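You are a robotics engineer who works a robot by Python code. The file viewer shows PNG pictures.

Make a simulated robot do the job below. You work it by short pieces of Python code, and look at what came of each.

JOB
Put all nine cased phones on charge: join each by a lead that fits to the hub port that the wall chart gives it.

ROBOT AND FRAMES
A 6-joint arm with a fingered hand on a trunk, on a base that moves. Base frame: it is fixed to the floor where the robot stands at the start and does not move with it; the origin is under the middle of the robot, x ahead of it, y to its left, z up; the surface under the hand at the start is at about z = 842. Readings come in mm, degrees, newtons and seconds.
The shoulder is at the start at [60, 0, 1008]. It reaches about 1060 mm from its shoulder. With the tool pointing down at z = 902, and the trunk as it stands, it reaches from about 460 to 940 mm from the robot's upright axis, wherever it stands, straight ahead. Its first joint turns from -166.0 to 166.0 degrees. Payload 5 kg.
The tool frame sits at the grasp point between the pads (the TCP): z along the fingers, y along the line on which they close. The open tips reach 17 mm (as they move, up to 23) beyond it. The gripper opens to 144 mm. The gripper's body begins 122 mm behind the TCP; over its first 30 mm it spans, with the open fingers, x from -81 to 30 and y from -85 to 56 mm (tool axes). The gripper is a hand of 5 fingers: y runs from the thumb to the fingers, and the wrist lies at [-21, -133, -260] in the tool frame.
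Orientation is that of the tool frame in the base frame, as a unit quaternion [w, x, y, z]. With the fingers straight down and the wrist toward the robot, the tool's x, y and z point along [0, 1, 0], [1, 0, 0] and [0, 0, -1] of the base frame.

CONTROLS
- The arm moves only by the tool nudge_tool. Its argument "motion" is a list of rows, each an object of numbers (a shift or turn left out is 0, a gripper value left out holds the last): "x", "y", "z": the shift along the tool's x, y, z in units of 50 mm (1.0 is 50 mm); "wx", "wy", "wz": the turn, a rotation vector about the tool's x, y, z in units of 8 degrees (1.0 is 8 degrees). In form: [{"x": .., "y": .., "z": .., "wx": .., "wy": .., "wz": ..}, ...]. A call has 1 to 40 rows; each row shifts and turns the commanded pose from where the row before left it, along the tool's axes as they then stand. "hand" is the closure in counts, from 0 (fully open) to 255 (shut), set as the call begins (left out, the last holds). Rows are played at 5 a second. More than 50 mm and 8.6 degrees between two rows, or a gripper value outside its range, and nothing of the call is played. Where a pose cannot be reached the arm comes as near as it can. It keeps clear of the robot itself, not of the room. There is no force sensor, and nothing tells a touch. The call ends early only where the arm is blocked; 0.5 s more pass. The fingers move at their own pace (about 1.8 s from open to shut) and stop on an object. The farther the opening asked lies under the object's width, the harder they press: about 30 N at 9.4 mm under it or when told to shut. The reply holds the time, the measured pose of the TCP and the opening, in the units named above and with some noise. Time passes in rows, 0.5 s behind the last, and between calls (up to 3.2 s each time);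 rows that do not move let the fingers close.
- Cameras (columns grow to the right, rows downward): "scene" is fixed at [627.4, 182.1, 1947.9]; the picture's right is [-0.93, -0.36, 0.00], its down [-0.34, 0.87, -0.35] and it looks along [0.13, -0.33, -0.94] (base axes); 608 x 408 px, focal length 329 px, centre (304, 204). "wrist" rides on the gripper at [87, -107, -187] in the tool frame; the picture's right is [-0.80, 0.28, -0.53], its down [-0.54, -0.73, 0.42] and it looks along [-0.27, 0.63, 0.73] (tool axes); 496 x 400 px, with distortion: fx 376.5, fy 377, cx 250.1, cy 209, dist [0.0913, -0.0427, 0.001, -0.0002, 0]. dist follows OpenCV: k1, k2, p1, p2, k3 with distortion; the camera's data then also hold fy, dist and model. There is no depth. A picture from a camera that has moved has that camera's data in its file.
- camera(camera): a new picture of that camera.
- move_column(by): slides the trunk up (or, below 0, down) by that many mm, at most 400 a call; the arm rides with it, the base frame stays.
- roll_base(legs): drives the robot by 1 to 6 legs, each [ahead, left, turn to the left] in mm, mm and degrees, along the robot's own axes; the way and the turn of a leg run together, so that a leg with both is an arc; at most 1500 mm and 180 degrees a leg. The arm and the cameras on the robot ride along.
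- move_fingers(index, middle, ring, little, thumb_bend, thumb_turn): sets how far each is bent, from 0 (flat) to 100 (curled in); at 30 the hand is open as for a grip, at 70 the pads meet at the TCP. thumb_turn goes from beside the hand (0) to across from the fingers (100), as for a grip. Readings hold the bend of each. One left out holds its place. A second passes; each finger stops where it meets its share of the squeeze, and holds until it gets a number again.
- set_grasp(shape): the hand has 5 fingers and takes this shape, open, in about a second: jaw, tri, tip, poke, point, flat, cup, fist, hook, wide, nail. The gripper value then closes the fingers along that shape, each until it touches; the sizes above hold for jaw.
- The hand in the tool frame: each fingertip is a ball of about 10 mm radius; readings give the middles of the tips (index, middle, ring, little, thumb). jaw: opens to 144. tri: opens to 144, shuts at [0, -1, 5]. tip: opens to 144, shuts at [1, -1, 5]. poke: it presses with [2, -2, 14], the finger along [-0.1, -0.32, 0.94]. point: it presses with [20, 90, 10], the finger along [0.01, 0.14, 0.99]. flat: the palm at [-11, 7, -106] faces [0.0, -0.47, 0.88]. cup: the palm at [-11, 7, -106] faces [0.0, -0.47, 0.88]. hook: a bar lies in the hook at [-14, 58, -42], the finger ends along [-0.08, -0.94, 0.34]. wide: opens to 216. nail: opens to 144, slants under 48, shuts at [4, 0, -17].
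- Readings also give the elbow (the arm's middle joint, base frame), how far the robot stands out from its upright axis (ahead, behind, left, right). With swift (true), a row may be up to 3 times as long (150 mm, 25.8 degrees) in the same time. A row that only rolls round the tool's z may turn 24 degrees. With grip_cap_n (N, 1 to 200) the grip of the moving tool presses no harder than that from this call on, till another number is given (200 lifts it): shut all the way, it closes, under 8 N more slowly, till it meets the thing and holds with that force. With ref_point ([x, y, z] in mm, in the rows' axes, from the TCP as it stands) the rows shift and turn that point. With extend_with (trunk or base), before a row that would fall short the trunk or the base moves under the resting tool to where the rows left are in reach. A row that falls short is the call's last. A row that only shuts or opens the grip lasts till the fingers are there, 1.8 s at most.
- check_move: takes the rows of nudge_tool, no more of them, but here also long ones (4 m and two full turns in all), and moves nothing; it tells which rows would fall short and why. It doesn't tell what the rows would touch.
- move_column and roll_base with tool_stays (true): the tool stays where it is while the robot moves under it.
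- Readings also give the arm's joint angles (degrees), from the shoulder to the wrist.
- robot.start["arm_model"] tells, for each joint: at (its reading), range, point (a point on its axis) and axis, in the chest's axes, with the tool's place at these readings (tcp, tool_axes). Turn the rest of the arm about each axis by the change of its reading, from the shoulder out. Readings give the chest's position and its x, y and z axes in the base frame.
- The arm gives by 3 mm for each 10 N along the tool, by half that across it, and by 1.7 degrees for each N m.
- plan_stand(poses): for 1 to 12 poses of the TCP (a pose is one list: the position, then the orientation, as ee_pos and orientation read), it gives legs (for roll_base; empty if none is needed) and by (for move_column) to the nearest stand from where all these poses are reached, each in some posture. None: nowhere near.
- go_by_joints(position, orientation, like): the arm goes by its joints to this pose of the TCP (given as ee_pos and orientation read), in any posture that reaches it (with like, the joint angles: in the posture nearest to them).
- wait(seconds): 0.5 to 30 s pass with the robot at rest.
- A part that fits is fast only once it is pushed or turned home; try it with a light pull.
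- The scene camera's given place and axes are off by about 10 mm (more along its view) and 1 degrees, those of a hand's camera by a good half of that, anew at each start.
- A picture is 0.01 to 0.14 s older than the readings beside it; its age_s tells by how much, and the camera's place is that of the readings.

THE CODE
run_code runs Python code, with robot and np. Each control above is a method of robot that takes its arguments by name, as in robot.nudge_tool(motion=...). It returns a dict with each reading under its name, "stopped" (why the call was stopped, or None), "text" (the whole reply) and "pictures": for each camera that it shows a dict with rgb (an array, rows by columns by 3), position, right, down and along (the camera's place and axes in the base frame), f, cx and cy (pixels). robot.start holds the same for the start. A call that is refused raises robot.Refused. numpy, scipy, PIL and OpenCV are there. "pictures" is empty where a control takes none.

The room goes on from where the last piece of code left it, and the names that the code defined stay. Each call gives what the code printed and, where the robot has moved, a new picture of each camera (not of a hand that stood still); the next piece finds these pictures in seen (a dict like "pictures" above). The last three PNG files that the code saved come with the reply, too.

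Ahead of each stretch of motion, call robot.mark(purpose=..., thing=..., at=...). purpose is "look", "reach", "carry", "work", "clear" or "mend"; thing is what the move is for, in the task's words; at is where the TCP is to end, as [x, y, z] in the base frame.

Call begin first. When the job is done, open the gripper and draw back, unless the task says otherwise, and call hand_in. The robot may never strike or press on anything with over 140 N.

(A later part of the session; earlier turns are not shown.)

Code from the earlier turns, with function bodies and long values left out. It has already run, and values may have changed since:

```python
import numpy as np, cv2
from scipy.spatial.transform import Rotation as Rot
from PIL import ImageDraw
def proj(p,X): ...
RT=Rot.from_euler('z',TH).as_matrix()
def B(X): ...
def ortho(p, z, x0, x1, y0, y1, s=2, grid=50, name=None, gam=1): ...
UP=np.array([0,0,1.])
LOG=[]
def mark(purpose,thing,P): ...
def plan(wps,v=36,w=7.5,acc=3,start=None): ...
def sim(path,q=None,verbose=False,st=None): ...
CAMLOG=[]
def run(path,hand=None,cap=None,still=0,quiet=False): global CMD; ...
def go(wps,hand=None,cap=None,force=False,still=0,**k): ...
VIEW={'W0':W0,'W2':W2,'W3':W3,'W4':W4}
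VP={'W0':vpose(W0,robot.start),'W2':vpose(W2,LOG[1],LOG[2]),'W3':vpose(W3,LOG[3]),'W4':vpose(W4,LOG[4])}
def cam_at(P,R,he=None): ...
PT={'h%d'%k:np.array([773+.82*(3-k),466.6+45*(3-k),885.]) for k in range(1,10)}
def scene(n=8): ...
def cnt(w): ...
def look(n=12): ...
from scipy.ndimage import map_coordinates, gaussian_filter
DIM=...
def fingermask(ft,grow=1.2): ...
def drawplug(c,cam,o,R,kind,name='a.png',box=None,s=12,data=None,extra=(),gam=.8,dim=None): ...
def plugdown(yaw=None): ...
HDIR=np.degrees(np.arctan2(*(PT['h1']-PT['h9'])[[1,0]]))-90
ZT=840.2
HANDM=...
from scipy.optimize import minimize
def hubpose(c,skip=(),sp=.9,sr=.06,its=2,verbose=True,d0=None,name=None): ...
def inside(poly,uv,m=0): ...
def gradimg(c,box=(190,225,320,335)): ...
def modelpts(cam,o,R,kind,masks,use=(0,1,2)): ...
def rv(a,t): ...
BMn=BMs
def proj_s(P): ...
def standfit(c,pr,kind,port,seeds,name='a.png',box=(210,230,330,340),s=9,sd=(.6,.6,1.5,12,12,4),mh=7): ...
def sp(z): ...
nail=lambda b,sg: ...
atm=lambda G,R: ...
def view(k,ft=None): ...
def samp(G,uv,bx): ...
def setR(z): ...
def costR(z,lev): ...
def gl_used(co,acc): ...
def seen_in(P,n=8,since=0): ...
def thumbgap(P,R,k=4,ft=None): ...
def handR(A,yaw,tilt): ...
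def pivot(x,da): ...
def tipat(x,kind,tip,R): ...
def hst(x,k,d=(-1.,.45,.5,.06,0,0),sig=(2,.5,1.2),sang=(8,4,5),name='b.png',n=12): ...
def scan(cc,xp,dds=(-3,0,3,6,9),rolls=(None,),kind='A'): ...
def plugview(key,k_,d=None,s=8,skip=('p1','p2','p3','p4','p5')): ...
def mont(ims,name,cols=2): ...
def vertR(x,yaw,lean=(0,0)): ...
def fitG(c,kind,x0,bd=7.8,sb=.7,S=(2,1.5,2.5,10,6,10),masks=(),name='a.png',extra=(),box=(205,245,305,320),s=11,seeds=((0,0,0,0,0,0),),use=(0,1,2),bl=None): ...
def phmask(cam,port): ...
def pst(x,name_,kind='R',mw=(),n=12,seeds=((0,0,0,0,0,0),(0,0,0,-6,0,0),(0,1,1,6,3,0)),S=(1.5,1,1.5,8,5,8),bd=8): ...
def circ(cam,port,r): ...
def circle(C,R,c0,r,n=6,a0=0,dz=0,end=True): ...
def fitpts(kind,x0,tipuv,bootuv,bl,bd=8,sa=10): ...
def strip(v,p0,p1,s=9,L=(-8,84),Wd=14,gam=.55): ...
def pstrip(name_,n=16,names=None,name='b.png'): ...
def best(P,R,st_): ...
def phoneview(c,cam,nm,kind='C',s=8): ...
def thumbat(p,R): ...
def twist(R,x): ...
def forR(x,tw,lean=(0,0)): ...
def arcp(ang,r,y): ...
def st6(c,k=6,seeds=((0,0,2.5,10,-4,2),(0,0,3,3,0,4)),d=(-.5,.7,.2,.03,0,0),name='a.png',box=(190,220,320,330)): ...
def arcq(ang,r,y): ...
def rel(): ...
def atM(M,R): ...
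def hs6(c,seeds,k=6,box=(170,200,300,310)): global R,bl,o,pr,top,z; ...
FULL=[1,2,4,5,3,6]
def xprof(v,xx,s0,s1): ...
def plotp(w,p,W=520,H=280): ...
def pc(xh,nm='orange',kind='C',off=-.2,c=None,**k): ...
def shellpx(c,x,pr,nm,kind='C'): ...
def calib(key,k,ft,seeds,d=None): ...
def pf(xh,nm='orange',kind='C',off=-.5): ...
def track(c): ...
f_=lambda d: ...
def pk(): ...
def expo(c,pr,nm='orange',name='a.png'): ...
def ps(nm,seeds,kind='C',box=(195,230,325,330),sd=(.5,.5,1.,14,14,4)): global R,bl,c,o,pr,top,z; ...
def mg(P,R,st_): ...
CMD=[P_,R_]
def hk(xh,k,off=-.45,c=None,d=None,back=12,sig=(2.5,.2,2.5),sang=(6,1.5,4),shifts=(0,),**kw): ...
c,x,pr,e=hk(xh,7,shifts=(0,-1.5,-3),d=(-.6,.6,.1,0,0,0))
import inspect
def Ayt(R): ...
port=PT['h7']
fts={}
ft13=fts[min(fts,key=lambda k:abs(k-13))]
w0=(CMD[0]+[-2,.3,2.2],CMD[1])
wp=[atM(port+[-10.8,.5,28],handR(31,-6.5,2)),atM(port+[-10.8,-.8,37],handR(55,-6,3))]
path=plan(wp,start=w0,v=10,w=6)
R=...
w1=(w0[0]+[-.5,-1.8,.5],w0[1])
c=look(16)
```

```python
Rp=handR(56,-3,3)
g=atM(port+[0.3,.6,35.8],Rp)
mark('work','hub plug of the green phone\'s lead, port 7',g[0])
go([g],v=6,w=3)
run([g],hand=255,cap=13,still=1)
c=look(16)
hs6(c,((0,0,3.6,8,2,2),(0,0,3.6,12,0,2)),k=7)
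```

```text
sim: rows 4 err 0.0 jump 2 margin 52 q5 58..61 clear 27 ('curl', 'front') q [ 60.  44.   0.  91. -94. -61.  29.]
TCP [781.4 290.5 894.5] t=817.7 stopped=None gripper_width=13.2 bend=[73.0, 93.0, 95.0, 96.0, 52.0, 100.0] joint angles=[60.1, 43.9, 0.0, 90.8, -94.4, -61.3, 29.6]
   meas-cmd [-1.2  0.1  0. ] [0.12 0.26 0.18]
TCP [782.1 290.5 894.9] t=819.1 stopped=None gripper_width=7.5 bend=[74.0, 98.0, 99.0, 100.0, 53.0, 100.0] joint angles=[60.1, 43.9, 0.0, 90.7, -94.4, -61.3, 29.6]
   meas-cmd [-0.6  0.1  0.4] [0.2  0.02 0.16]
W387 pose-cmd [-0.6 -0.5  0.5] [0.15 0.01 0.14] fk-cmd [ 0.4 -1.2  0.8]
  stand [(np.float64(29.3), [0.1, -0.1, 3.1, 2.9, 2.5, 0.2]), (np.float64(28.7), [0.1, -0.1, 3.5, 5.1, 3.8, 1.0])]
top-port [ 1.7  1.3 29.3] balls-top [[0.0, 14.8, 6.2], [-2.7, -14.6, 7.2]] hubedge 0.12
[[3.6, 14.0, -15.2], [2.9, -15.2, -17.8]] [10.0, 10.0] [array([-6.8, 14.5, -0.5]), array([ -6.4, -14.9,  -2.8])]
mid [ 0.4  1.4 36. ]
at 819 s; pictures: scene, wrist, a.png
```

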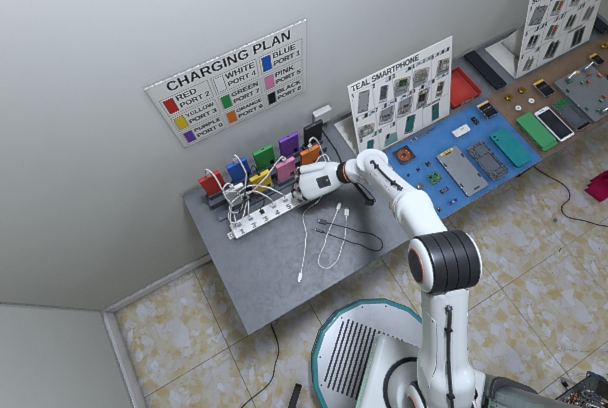

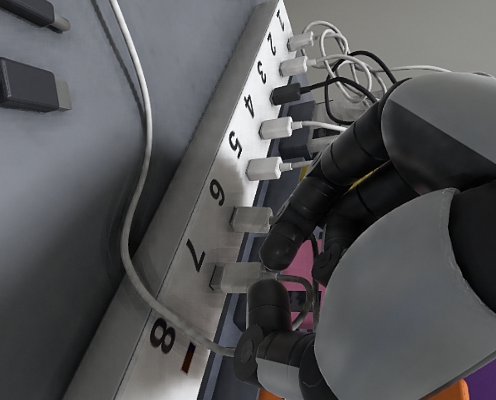

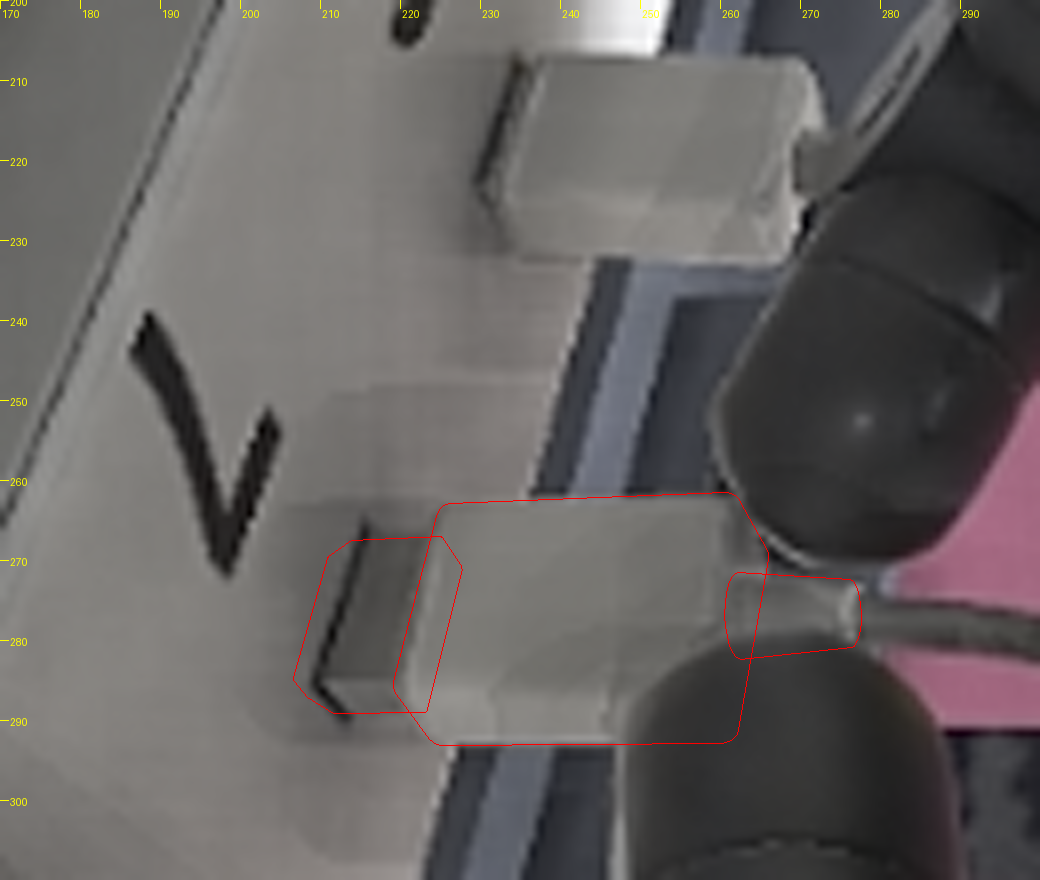

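```python
mark('work','hub plug of the green phone\'s lead, port 7',atM(port+[-2,-1,20],Rp)[0])
seq=[((-1.2,0,34),-3),((-2,-.4,31.5),-2),((-2,-.6,29),-.5),((-2,-.6,26.5),-2),((-2,-.8,24),0)]
run([atM(port+m,handR(56,y,3)) for m,y in seq],still=1)
c=look(16)
hs6(c,((0,0,6,2,1,2),(0,0,8.3,0,0,2),(0,0,4,2,1,2)),k=7)
```

```text
TCP [780.8 289.8 887.7] t=820.5 stopped=None gripper_width=8.1 bend=[73.0, 100.0, 100.0, 100.0, 54.0, 100.0] joint angles=[60.6, 45.5, 0.0, 88.9, -95.1, -63.9, 29.5]
   meas-cmd [0.5 0.1 5. ] [ 0.17 -0.   -0.27]
W388 pose-cmd [ 0.  -0.6  4.9] [ 0.17  0.02 -0.3 ] fk-cmd [ 1.8 -1.6  6.5]
  stand [(np.float64(13.9), [0.3, -0.3, 4.8, 0.9, 4.1, 0.8]), (np.float64(11.6), [0.2, -0.2, 6.3, -7.8, -2.8, 0.5]), (np.float64(10.2), [0.2, -0.3, 5.5, -1.0, 2.6, 1.4])]
top-port [ 0.8  2.  27.6] balls-top [[-1.6, 13.7, 1.4], [-2.4, -15.6, 3.2]] hubedge 0.16
[[3.5, 15.1, -15.1], [2.0, -14.8, -18.0]] [6.6, 8.6] [array([-2.4, 13.6, -1.7]), array([ -2.1, -15.8,  -2.4])]
mid [-1.2  1.1 29.9]
at 821 s; pictures: scene, wrist, a.png
```

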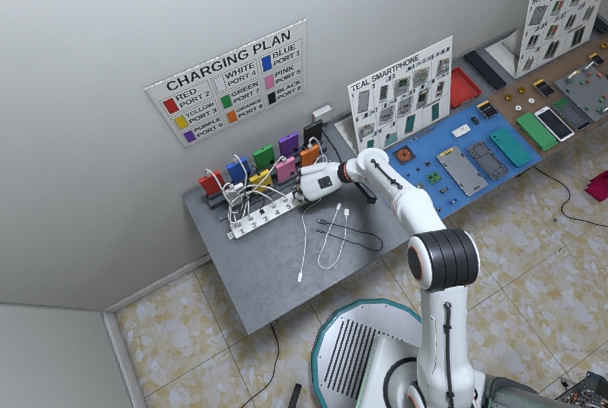

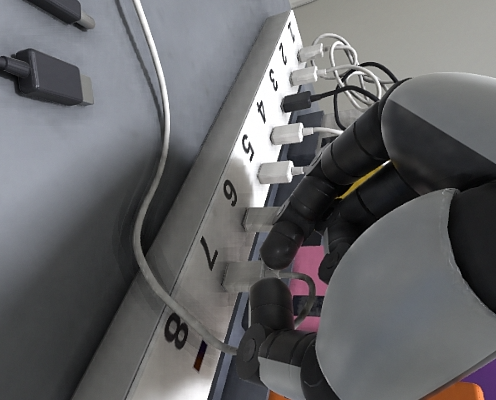

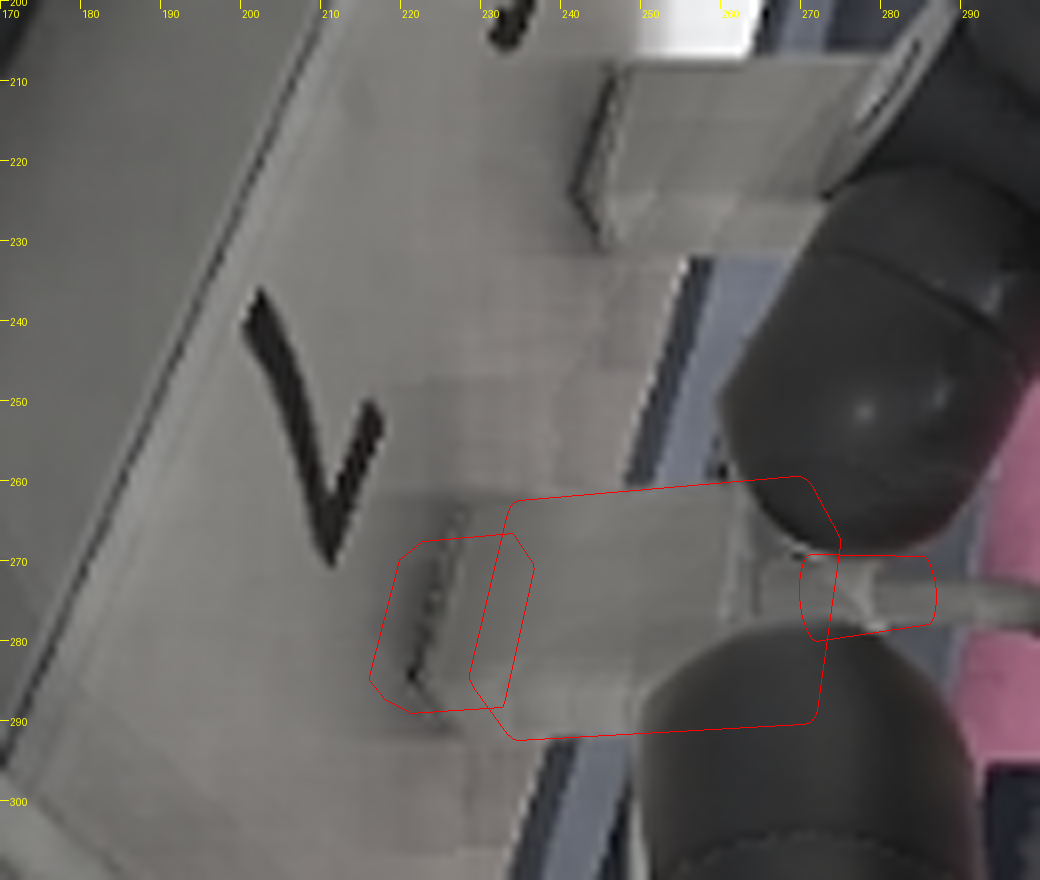

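```python
seq=[((-2,-.8,22.3),-1.5),((-2,-.9,20.5),0.5)]
run([atM(port+m,handR(56,y,3)) for m,y in seq],still=1)
c=look(16)
hs6(c,((0,0,8.3,0,0,0),),k=7)
pr7=pr
drawplug(c,cam_at(*pr),B(port+UP*.9),RT@R,'A','b.png',box=(190,200,300,310),s=9,gam=.6)
```

```text
TCP [781.  288.6 888.2] t=821.2 stopped=None gripper_width=8.3 bend=[74.0, 100.0, 100.0, 100.0, 53.0, 100.0] joint angles=[60.7, 45.7, 0.0, 88.8, -95.2, -64.2, 28.8]
   meas-cmd [ 0.8 -1.1  9. ] [-0.17 -0.45 -0.05]
W389 pose-cmd [ 0.2 -1.4  8.1] [-0.16 -0.37 -0.02] fk-cmd [ 1.2 -2.2  8.5]
  stand [(np.float64(11.2), [0.2, -0.2, 7.9, -5.5, -3.2, 3.3])]
top-port [-2.9 -2.  24.4] balls-top [[1.7, 17.1, 3.8], [0.9, -12.7, 5.5]] hubedge 0.08
[[3.5, 15.1, -15.1], [2.0, -14.8, -18.0]] [10.1, 8.1] [array([-2.7, 17.2,  2.7]), array([ -6.1, -12.4,   1. ])]
mid [-1.6  0.2 29.1]
at 821 s; pictures: scene, wrist, a.png, b.png
```

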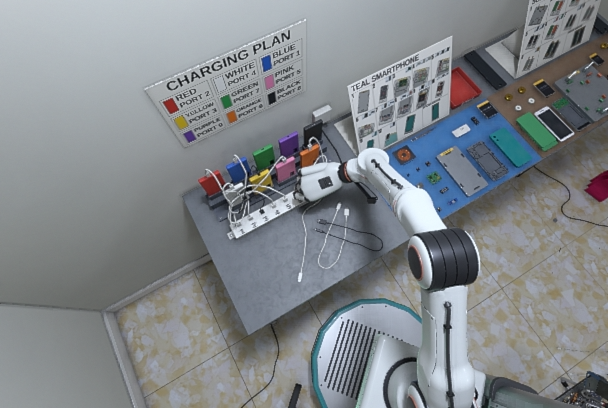

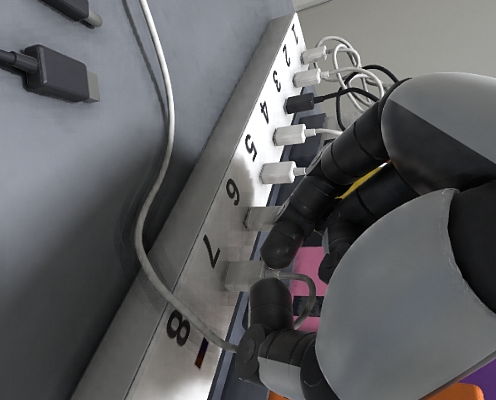

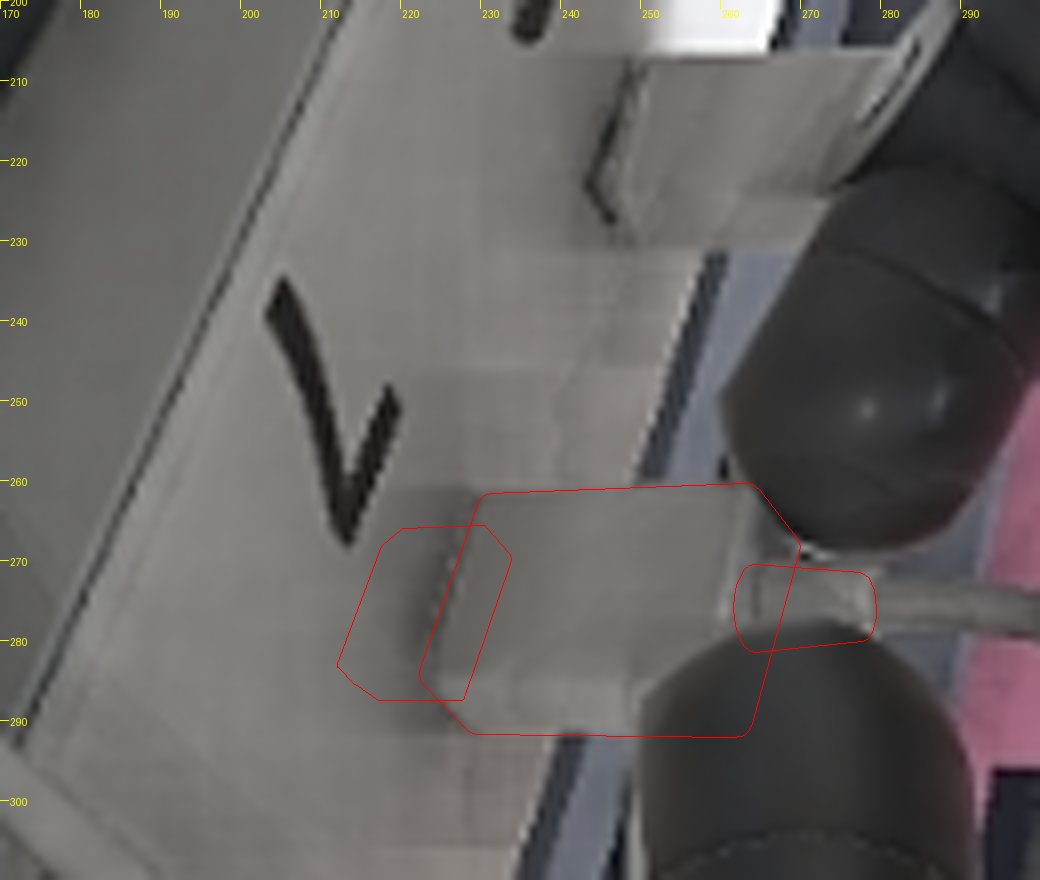

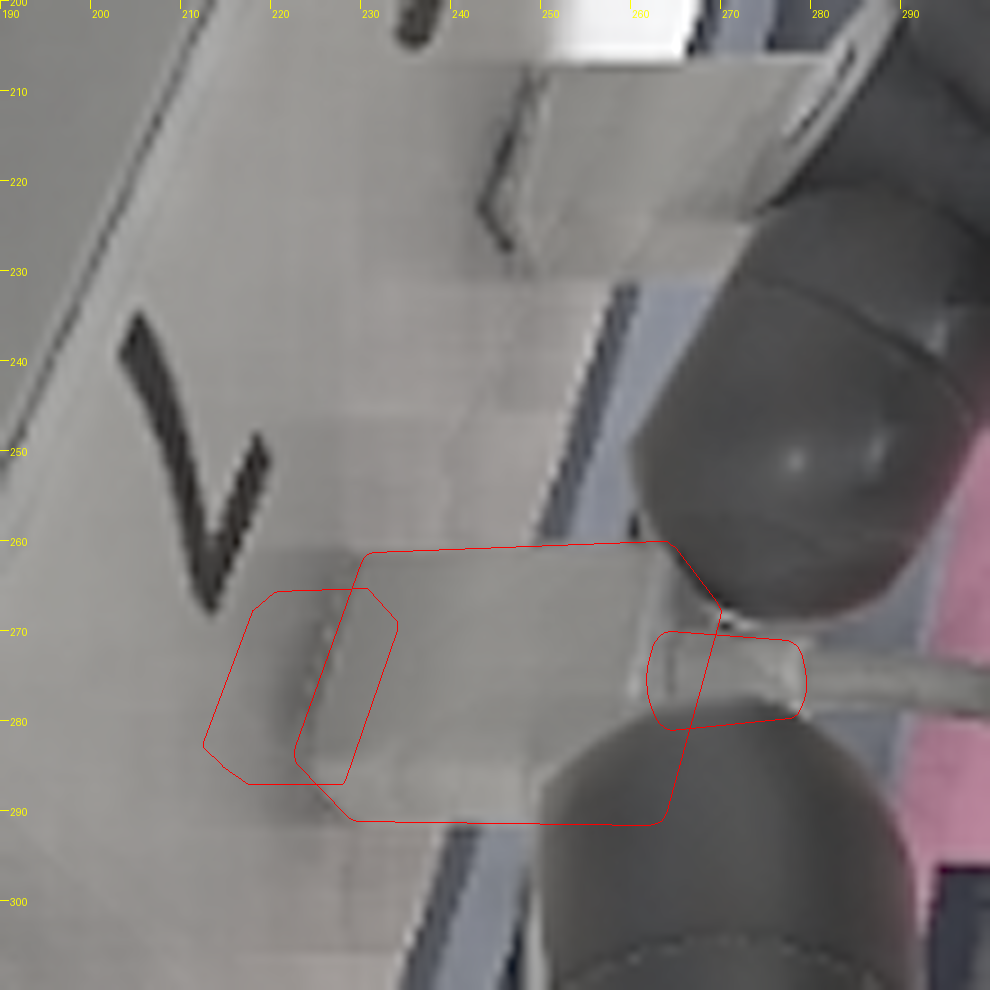

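```python
run([atM(port+m,handR(56,.5,3)) for m in ((-2,-.9,24.5),(-2,-.9,28),(-2,-.9,31))],cap=8,still=1)
c=look(16)
FULL.append(7)
mont([plugview(c['key'],k,skip=tuple('p%d'%j for j in FULL)) for k in (4,5,6,7)],'b.png') if 'name' in inspect.signature(mont).parameters or True else None
```

```text
TCP [778.7 290.1 887.8] t=822.5 stopped=None gripper_width=6.7 bend=[74.0, 100.0, 100.0, 100.0, 53.0, 100.0] joint angles=[60.6, 45.2, 0.0, 89.0, -95.8, -64.2, 29.3]
   meas-cmd [-1.6  0.4 -1.9] [-0.22 -0.05  0.14]
W390 pose-cmd [-0.5  0.  -1. ] [-0.27 -0.03  0.05] fk-cmd [-0.2 -1.6  1. ]
at 822 s; pictures: scene, wrist, b.png
```

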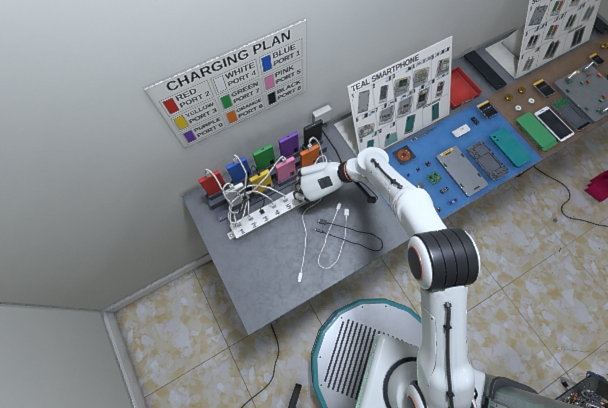

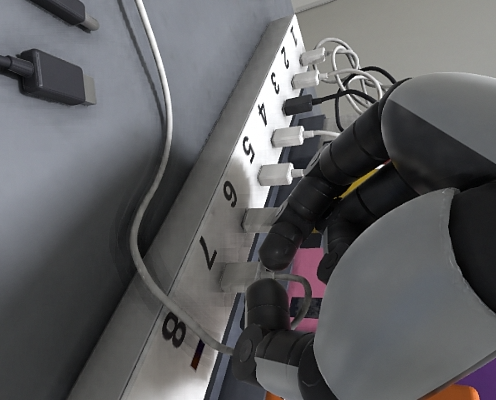

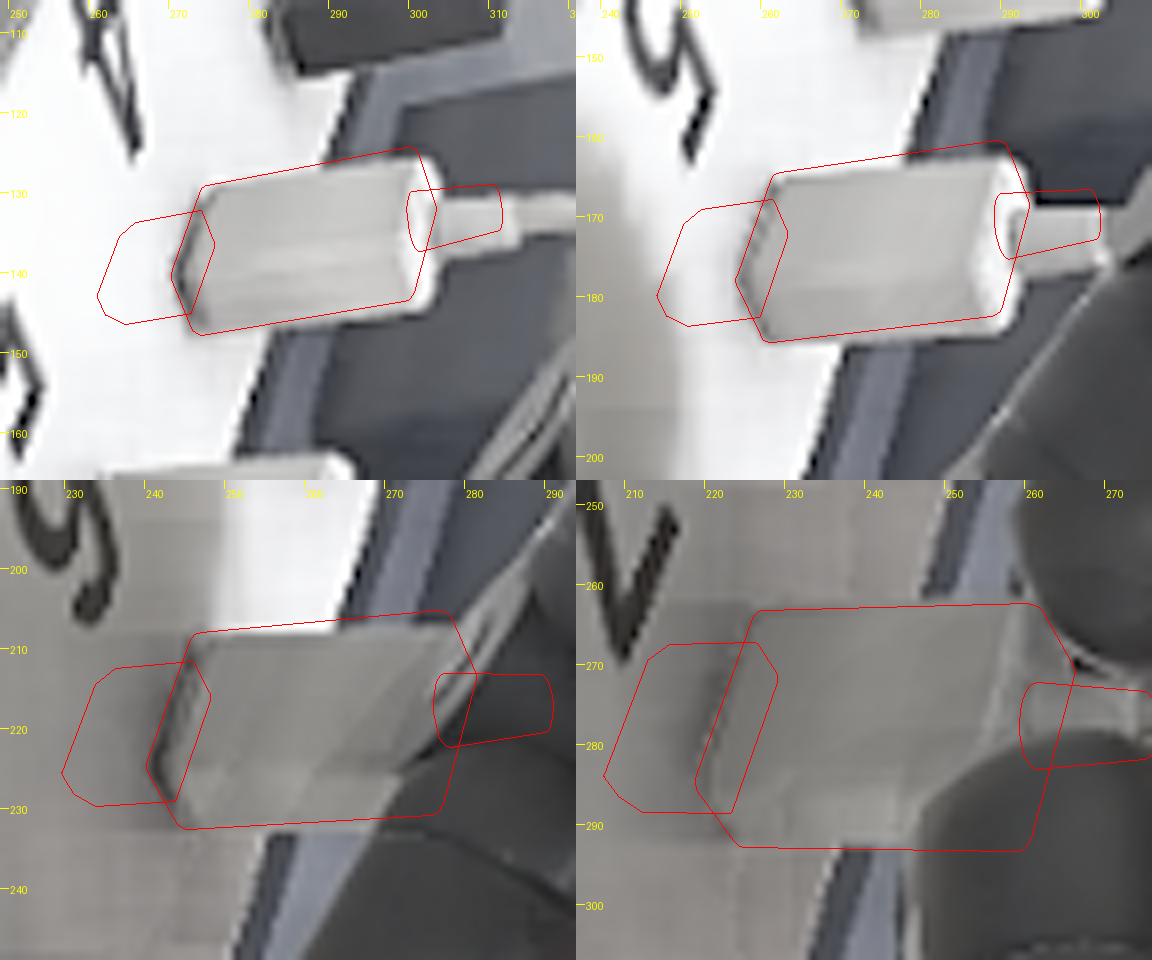

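```python
L=seen_in(PT['h6']+UP*10,n=60,since=325)
print(L)
```

```text
[(189, 'W337', [223, 358]), (190, 'W336', [214, 368]), (201, 'W335', [221, 365]), (215, 'W367', [81, 23]), (215, 'W368', [75, 10]), (221, 'W370', [84, 14]), (225, 'W352', [108, 27]), (225, 'W353', [109, 25]), (226, 'W348', [125, 9]), (226, 'W351', [103, 24]), (226, 'W372', [99, 18]), (226, 'W373', [94, 18]), (227, 'W371', [97, 21]), (228, 'W349', [127, 15]), (229, 'W355', [134, 30]), (230, 'W341', [85, 16]), (230, 'W342', [85, 16]), (230, 'W350', [96, 30]), (231, 'W354', [135, 32]), (240, 'W380', [244, 209]), (289, 'W374', [119, 120])]
at 822 s; pictures: none, as the robot has not moved
```

```python
sk=tuple('p%d'%j for j in range(1,10))
print([k for k in VIEW if k.startswith('W')][-75:])
ims=[]
for key in ('W331','W332','W333','W334','W380','W383','W386','W387','W390'):
    try:
        v=view(key); p_=hubpose(v,skip=sk,verbose=False); cm=cam_at(*p_); m=proj(cm,B(PT['h6']+UP*10)).astype(int)
        print(key,m)
        ims.append(drawplug(v,cm,B(PT['h6']),RT@plugdown(),'A',None,box=(m[0]-36,min(m[1]-30,340),m[0]+30,min(m[1]-30,340)+56),s=6,gam=.65))
    except Exception as e: print(key,e)
mont(ims,'b.png',3)
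```

```text
['W316', 'W317', 'W318', 'W319', 'W320', 'W321', 'W322', 'W323', 'W324', 'W325', 'W326', 'W327', 'W328', 'W329', 'W330', 'W331', 'W332', 'W333', 'W334', 'W335', 'W336', 'W337', 'W338', 'W339', 'W340', 'W341', 'W342', 'W343', 'W344', 'W345', 'W346', 'W347', 'W348', 'W349', 'W350', 'W351', 'W352', 'W353', 'W354', 'W355', 'W356', 'W357', 'W358', 'W359', 'W360', 'W361', 'W362', 'W363', 'W364', 'W365', 'W366', 'W367', 'W368', 'W369', 'W370', 'W371', 'W372', 'W373', 'W374', 'W375', 'W376', 'W377', 'W378', 'W379', 'W380', 'W381', 'W382', 'W383', 'W384', 'W385', 'W386', 'W387', 'W388', 'W389', 'W390']
W331 [231 279]
W332 [237 282]
W333 [243 279]
W334 [243 279]
W380 [243 210]
W383 [261 213]
W386 [251 220]
W387 [247 216]
W390 [258 219]
at 822 s; pictures: b.png
```

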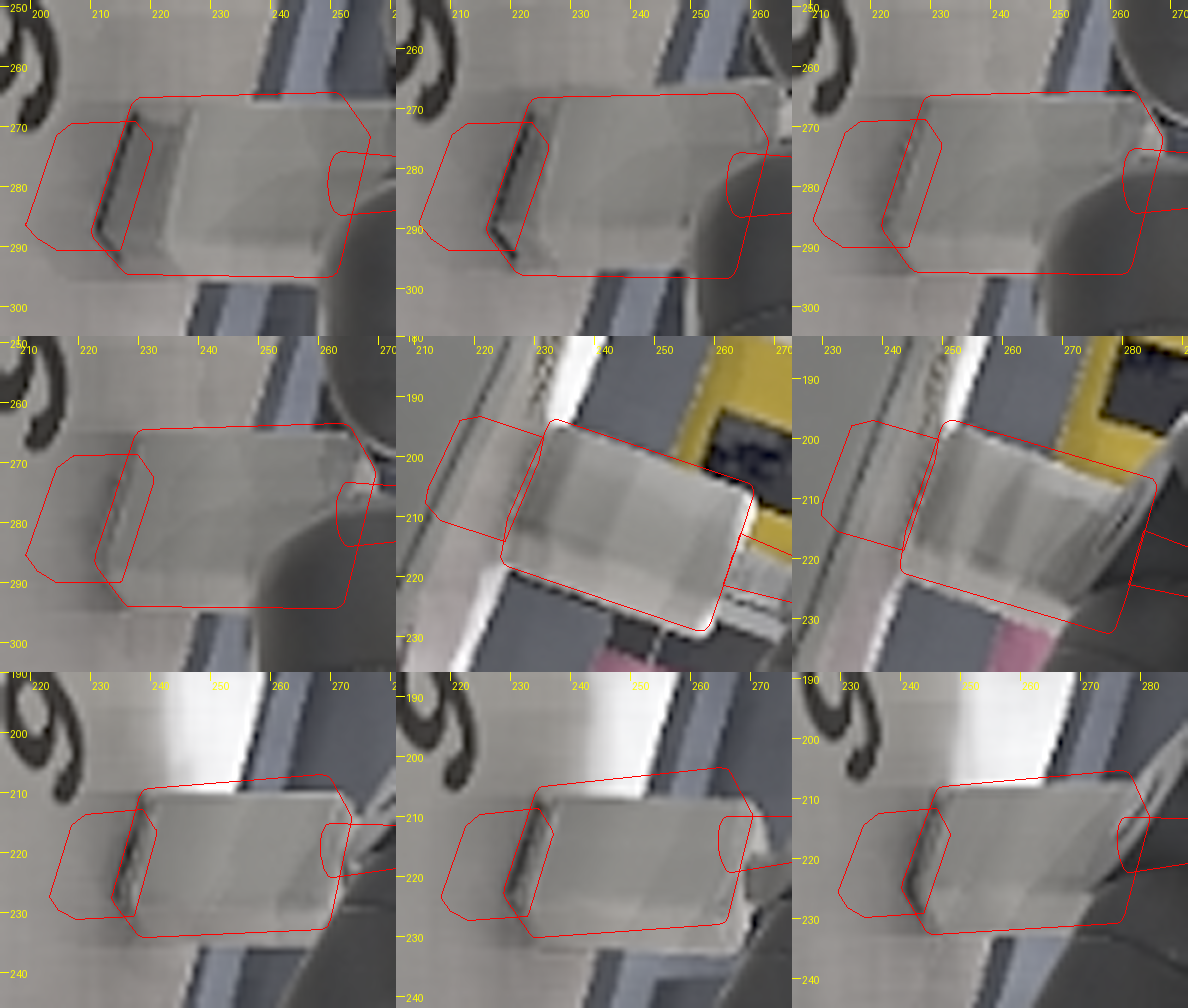

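```python
HP={}
def hp(key):
    if key not in HP: HP[key]=hubpose(view(key),skip=tuple('p%d'%j for j in range(1,8)),verbose=False)
    return HP[key]
def seatfit(keys,k,kind='A',port=None,poses=None,sd=(.4,.4,1.5,6,4,3),z0=None,s=6):
    port=PT['h%d'%k] if port is None else port; sd=np.array(sd,float); D=[]; Ls=DIM[kind]['Ls']
    for key in keys:
        v=view(key); cam=cam_at(*(poses[key] if poses else hp(key))); m=proj(cam,B(port+UP*12)).astype(int)
        if not(25<m[0]<470 and 20<m[1]<380): continue
        bx=(max(0,m[0]-45),max(0,m[1]-40),min(496,m[0]+45),min(400,m[1]+40)); GI,_=gradimg(v,bx)
        D.append((v,cam,GI,bx,fingermask(v['ft'],1)+[HANDM],m))
    def pose_(z):
        R=Rot.from_rotvec(np.radians([-z[4],z[3],0])).as_matrix()@plugdown(HDIR+z[5]); return port+[z[0],z[1],z[2]],R
    def cost(u,Ms,lev):
        o,R=pose_(u*sd); t=0
        for (v,cam,GI,bx,mk,m),M in zip(D,Ms):
            uv=proj(cam,B(M[0]@R.T+o)); G=GI[lev]; i=np.clip((uv-bx[:2])*4-.5,0,np.array(G.shape[1::-1])-1.01); g=np.stack([map_coordinates(G[...,j],[i[:,1],i[:,0]],order=1) for j in range(6)],1)
            gn=np.linalg.norm(g[:,:3]*M[1][:,:1]+g[:,3:]*M[1][:,1:],axis=1)/1.73; t-=(M[2]*gn/(gn+(8,18)[lev])).sum()*.6
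        return t+.5*(u**2).sum()
    res=[]
    for zz in ((0,0,.6,0,0,0),(0,0,1.6,4,-2,0)):
        u=np.array(zz)/sd
        for lev in (0,1):
            o,R=pose_(u*sd); Ms=[modelpts(d[1],B(o),RT@R,kind,d[4],(0,2)) for d in D]
            r_=minimize(cost,u,args=(Ms,lev),method='Nelder-Mead',options=dict(xatol=.02,fatol=.02,maxfev=300,initial_simplex=np.r_[[u],u+np.diag(np.array([.3,.3,.4,2,2,2])/sd)])); u=r_.x
        res.append((round(float(-r_.fun),1),(u*sd).round(1).tolist()))
    res.sort(reverse=True); print(k,len(D),res); o,R=pose_(np.array(res[0][1]))
    return [drawplug(v,cam,B(o),RT@R,kind,None,box=(m[0]-30,max(m[1]-25,0),m[0]+30,max(m[1]-25,0)+50),s=s,gam=.65) for v,cam,GI,bx,mk,m in D]
ims=[]
for k in range(1,8): ims+=seatfit(['W385','W386','W387','W390'] if k<7 else ['W390'],k,s=4)
mont(ims,'b.png',4)
```

```text
1 3 [(95.1, [-0.4, 0.1, 0.6, 2.7, -2.5, 1.3]), (94.4, [-0.3, -0.0, 0.8, 0.7, -2.5, -2.7])]
2 4 [(157.3, [-0.0, 0.1, 1.2, 4.6, 3.3, -2.4]), (155.3, [0.0, 0.1, 1.2, 2.6, 0.0, -2.5])]
3 4 [(196.3, [-0.2, 0.2, 1.5, 2.7, 2.8, -3.8]), (195.2, [-0.3, 0.1, 1.4, 2.9, 3.1, -3.8])]
4 4 [(235.0, [0.6, 0.3, 1.0, 2.4, 0.0, 3.7]), (229.0, [-0.1, -0.1, 1.0, 5.1, 2.9, -2.9])]
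5 4 [(201.8, [0.2, -0.2, -0.3, 5.6, 0.8, 3.0]), (189.9, [0.3, -0.1, -0.2, 4.0, -0.3, 3.5])]
6 4 [(36.5, [0.3, -0.4, 0.6, 9.3, -0.0, -0.2]), (33.3, [0.3, -0.2, 0.7, 9.5, -0.5, -0.1])]
7 1 [(-0.0, [0.0, -0.0, -0.0, 0.0, -0.0, -0.0]), (-0.0, [0.0, 0.0, 0.0, -0.1, -0.0, 0.0])]
at 822 s; pictures: b.png
```

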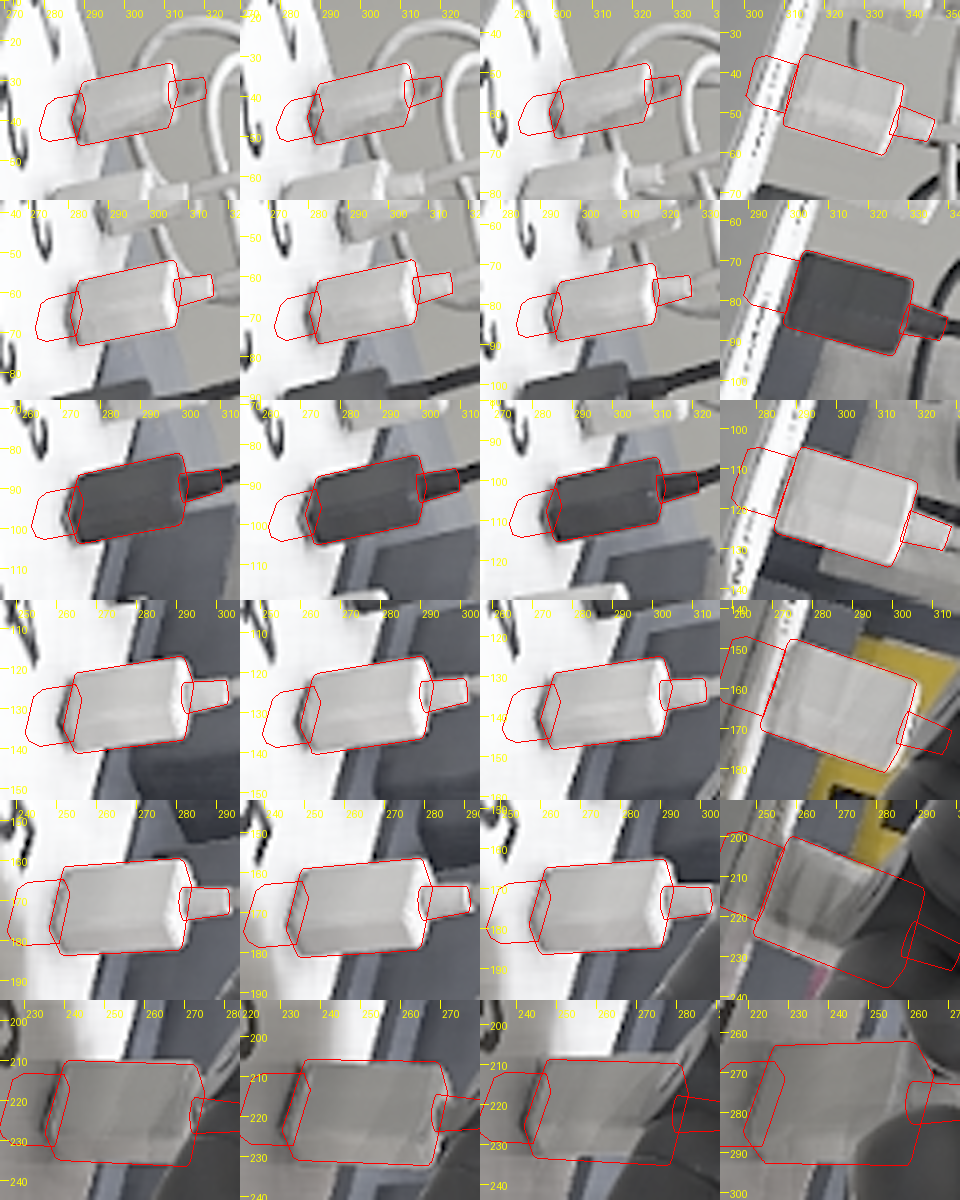

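```python
def hist(k,dmax=330):
    out=[]
    for key in VIEW:
        if not key.startswith('W') or key not in VP: continue
        try: i=int(key[1:])
        except: continue
        cm=cam_at(*VP[key]); p=B(PT['h%d'%k]+UP*8); d=np.linalg.norm(p-cm['position'])
        if d>dmax or (p-cm['position'])@cm['along']<d*.75: continue
        uv=proj(cm,B(PT['h%d'%k]))
        if 30<uv[0]<460 and 25<uv[1]<370 and not inside(HANDM,uv[None])[0]: out.append(i)
    return out
for k in (1,2,3,4): print(k,hist(k))
```

```text
1 [17, 18, 29, 96, 97, 98, 99, 100, 101, 103, 104, 105, 106, 107, 115, 116, 117, 118, 119, 120, 121, 126, 127, 128, 129, 130, 131, 132, 133, 134, 135, 136, 137, 138, 139, 140, 141, 142, 172, 173, 174, 175, 176, 177, 226, 227, 228, 229, 230, 231, 244, 245, 250, 251, 252, 253, 254, 255, 256, 257, 258, 259, 260, 261, 262, 263, 264, 265, 266, 267, 289, 290, 299, 300, 301, 302, 303, 304, 305, 339, 340]
2 [18, 19, 20, 21, 22, 23, 29, 96, 115, 116, 117, 118, 119, 120, 121, 126, 138, 171, 172, 173, 174, 175, 176, 177, 178, 179, 180, 181, 182, 226, 244, 245, 250, 251, 252, 253, 254, 255, 256, 258, 259, 260, 261, 262, 263, 264, 265, 266, 267, 299, 300, 301, 302, 303, 304, 305, 307, 308, 309, 310, 335, 336, 337, 338, 339, 340]
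3 [29, 96, 97, 98, 99, 100, 101, 102, 103, 104, 105, 106, 107, 115, 116, 117, 119, 120, 121, 171, 172, 173, 174, 175, 176, 177, 178, 179, 180, 181, 182, 201, 202, 203, 250, 264, 265, 266, 267, 300, 301, 302, 303, 304, 305, 306, 307, 308, 309, 310, 311, 312, 313, 314, 315, 316, 317, 318, 319, 320, 321, 322, 323, 324, 325, 326, 327, 328, 329, 330, 331, 332, 333, 334, 335, 336, 337, 381, 382, 383, 384, 385]
4 [171, 172, 173, 174, 175, 179, 180, 181, 182, 193, 194, 195, 196, 197, 198, 199, 226, 227, 228, 229, 230, 231, 244, 245, 250, 251, 252, 253, 254, 255, 256, 257, 258, 259, 260, 261, 262, 263, 267, 301, 302, 303, 304, 305, 306, 307, 308, 309, 310, 311, 312, 313, 314, 315, 316, 317, 318, 319, 320, 321, 322, 323, 324, 325, 326, 327, 328, 329, 330, 331, 332, 333, 334, 336, 337, 380, 381, 382, 383, 384, 385, 386, 387, 388, 389, 390]
at 822 s; pictures: none, as the robot has not moved
```

```python
def tile(key,k,s=5):
    v=view(key); cm=cam_at(*hp(key)); m=proj(cm,B(PT['h%d'%k]+UP*11)).astype(int); x0=int(np.clip(m[0]-32,0,496-64)); y0=int(np.clip(m[1]-24,0,400-48))
    im=drawplug(v,cm,B(PT['h%d'%k]),RT@plugdown(),'A',None,box=(x0,y0,x0+64,y0+48),s=s,gam=.8); ImageDraw.Draw(im).text((120,im.height-14),'%s p%d'%(key,k),fill='blue'); return im
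mont([tile('W%d'%i,1) for i in (106,107,115,120,126,138,142,174,177,226,244,256,267,299,305,340)],'a.png',4)
mont([tile('W%d'%i,2) for i in (174,176,177,178,180,182,226,244,256,267,299,305,310,335,337,340)],'b.png',4)
mont([tile('W%d'%i,3) for i in (250,264,265,266,267,300,302,305,307,310,315,320,330,335,337,381)],'c.png',4)
```

```text
at 822 s; pictures: a.png, b.png, c.png
```

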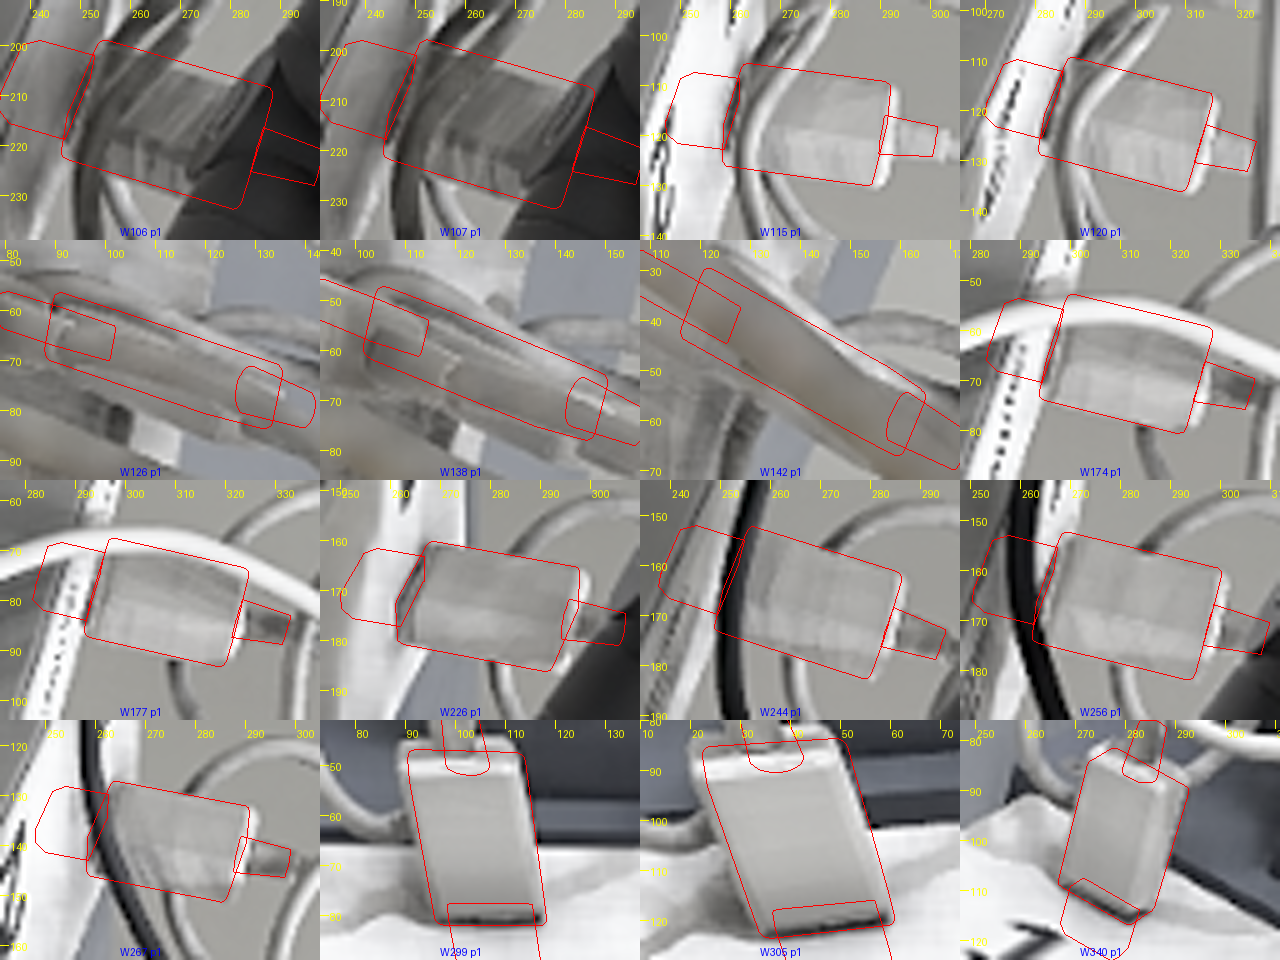

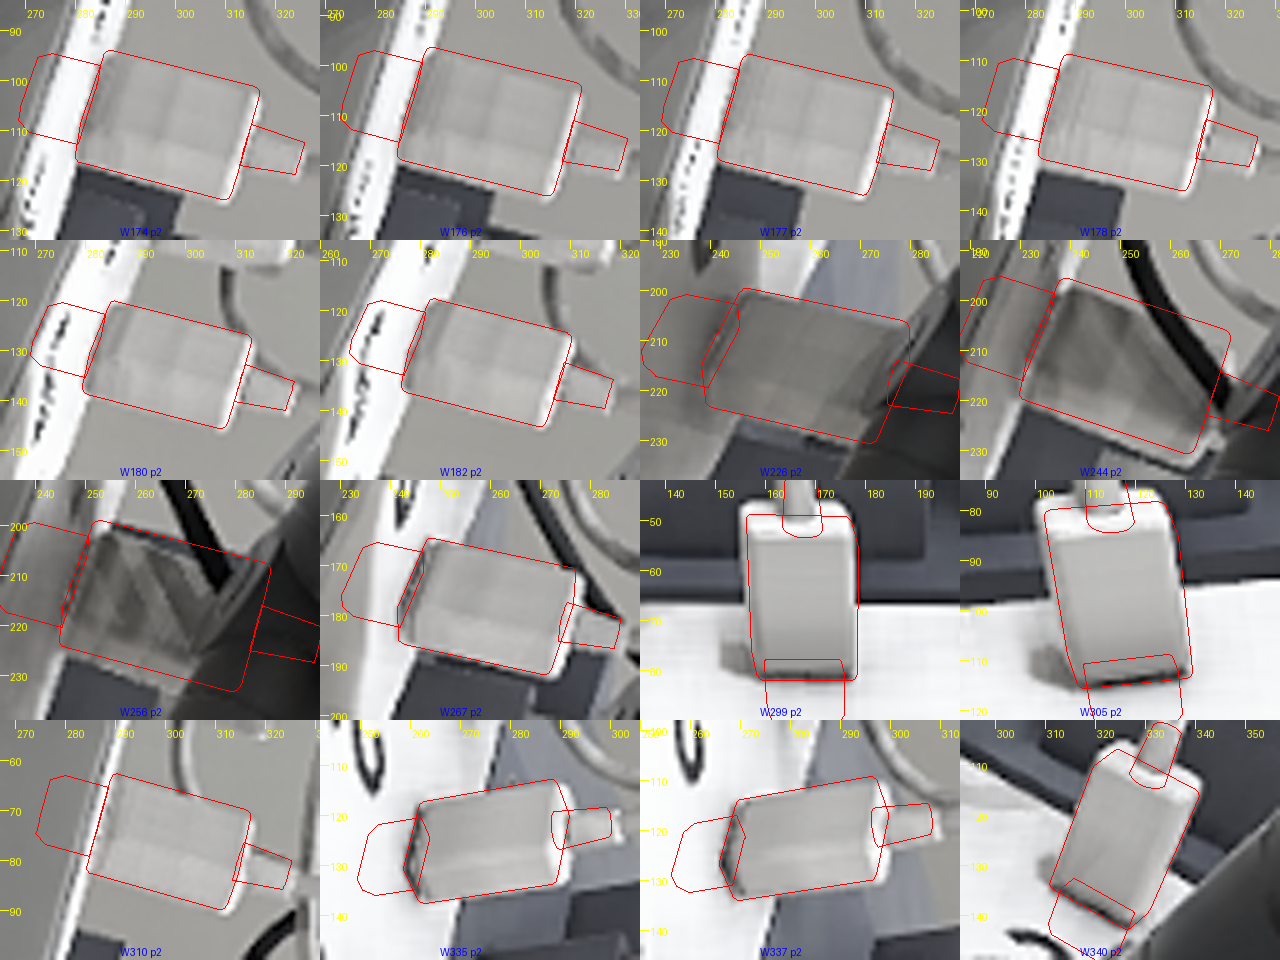

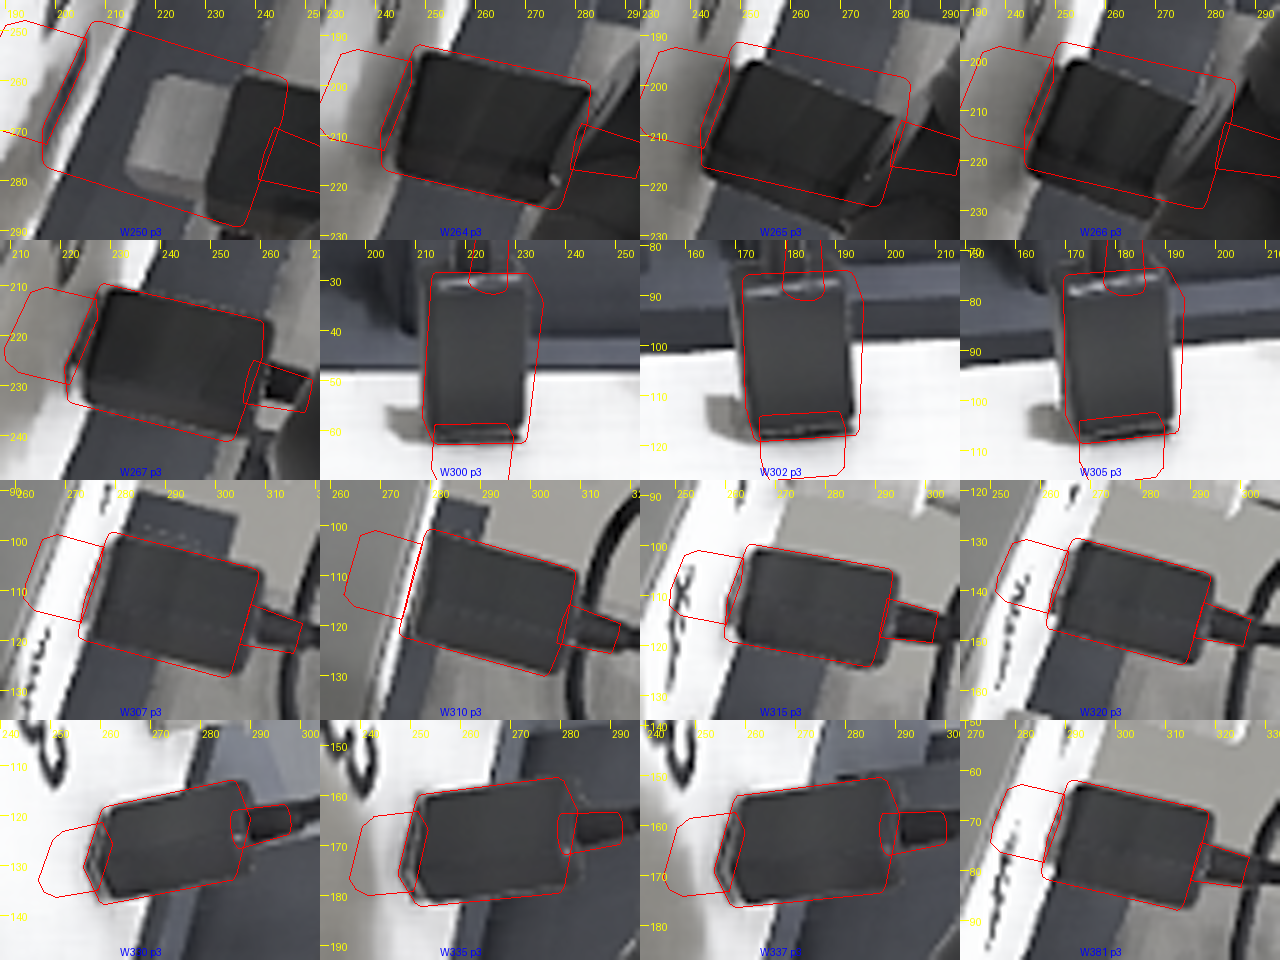

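```python
sc=scene(16)
ortho(sc,ZT+3,430,800,100,620,s=2,name='a.png')
ortho(sc,ZT+3,470,590,410,530,s=8,grid=10,name='b.png')
print(seen_in((514,473,844),n=10,since=378))
```

```text
[]
at 822 s; pictures: a.png, b.png
```

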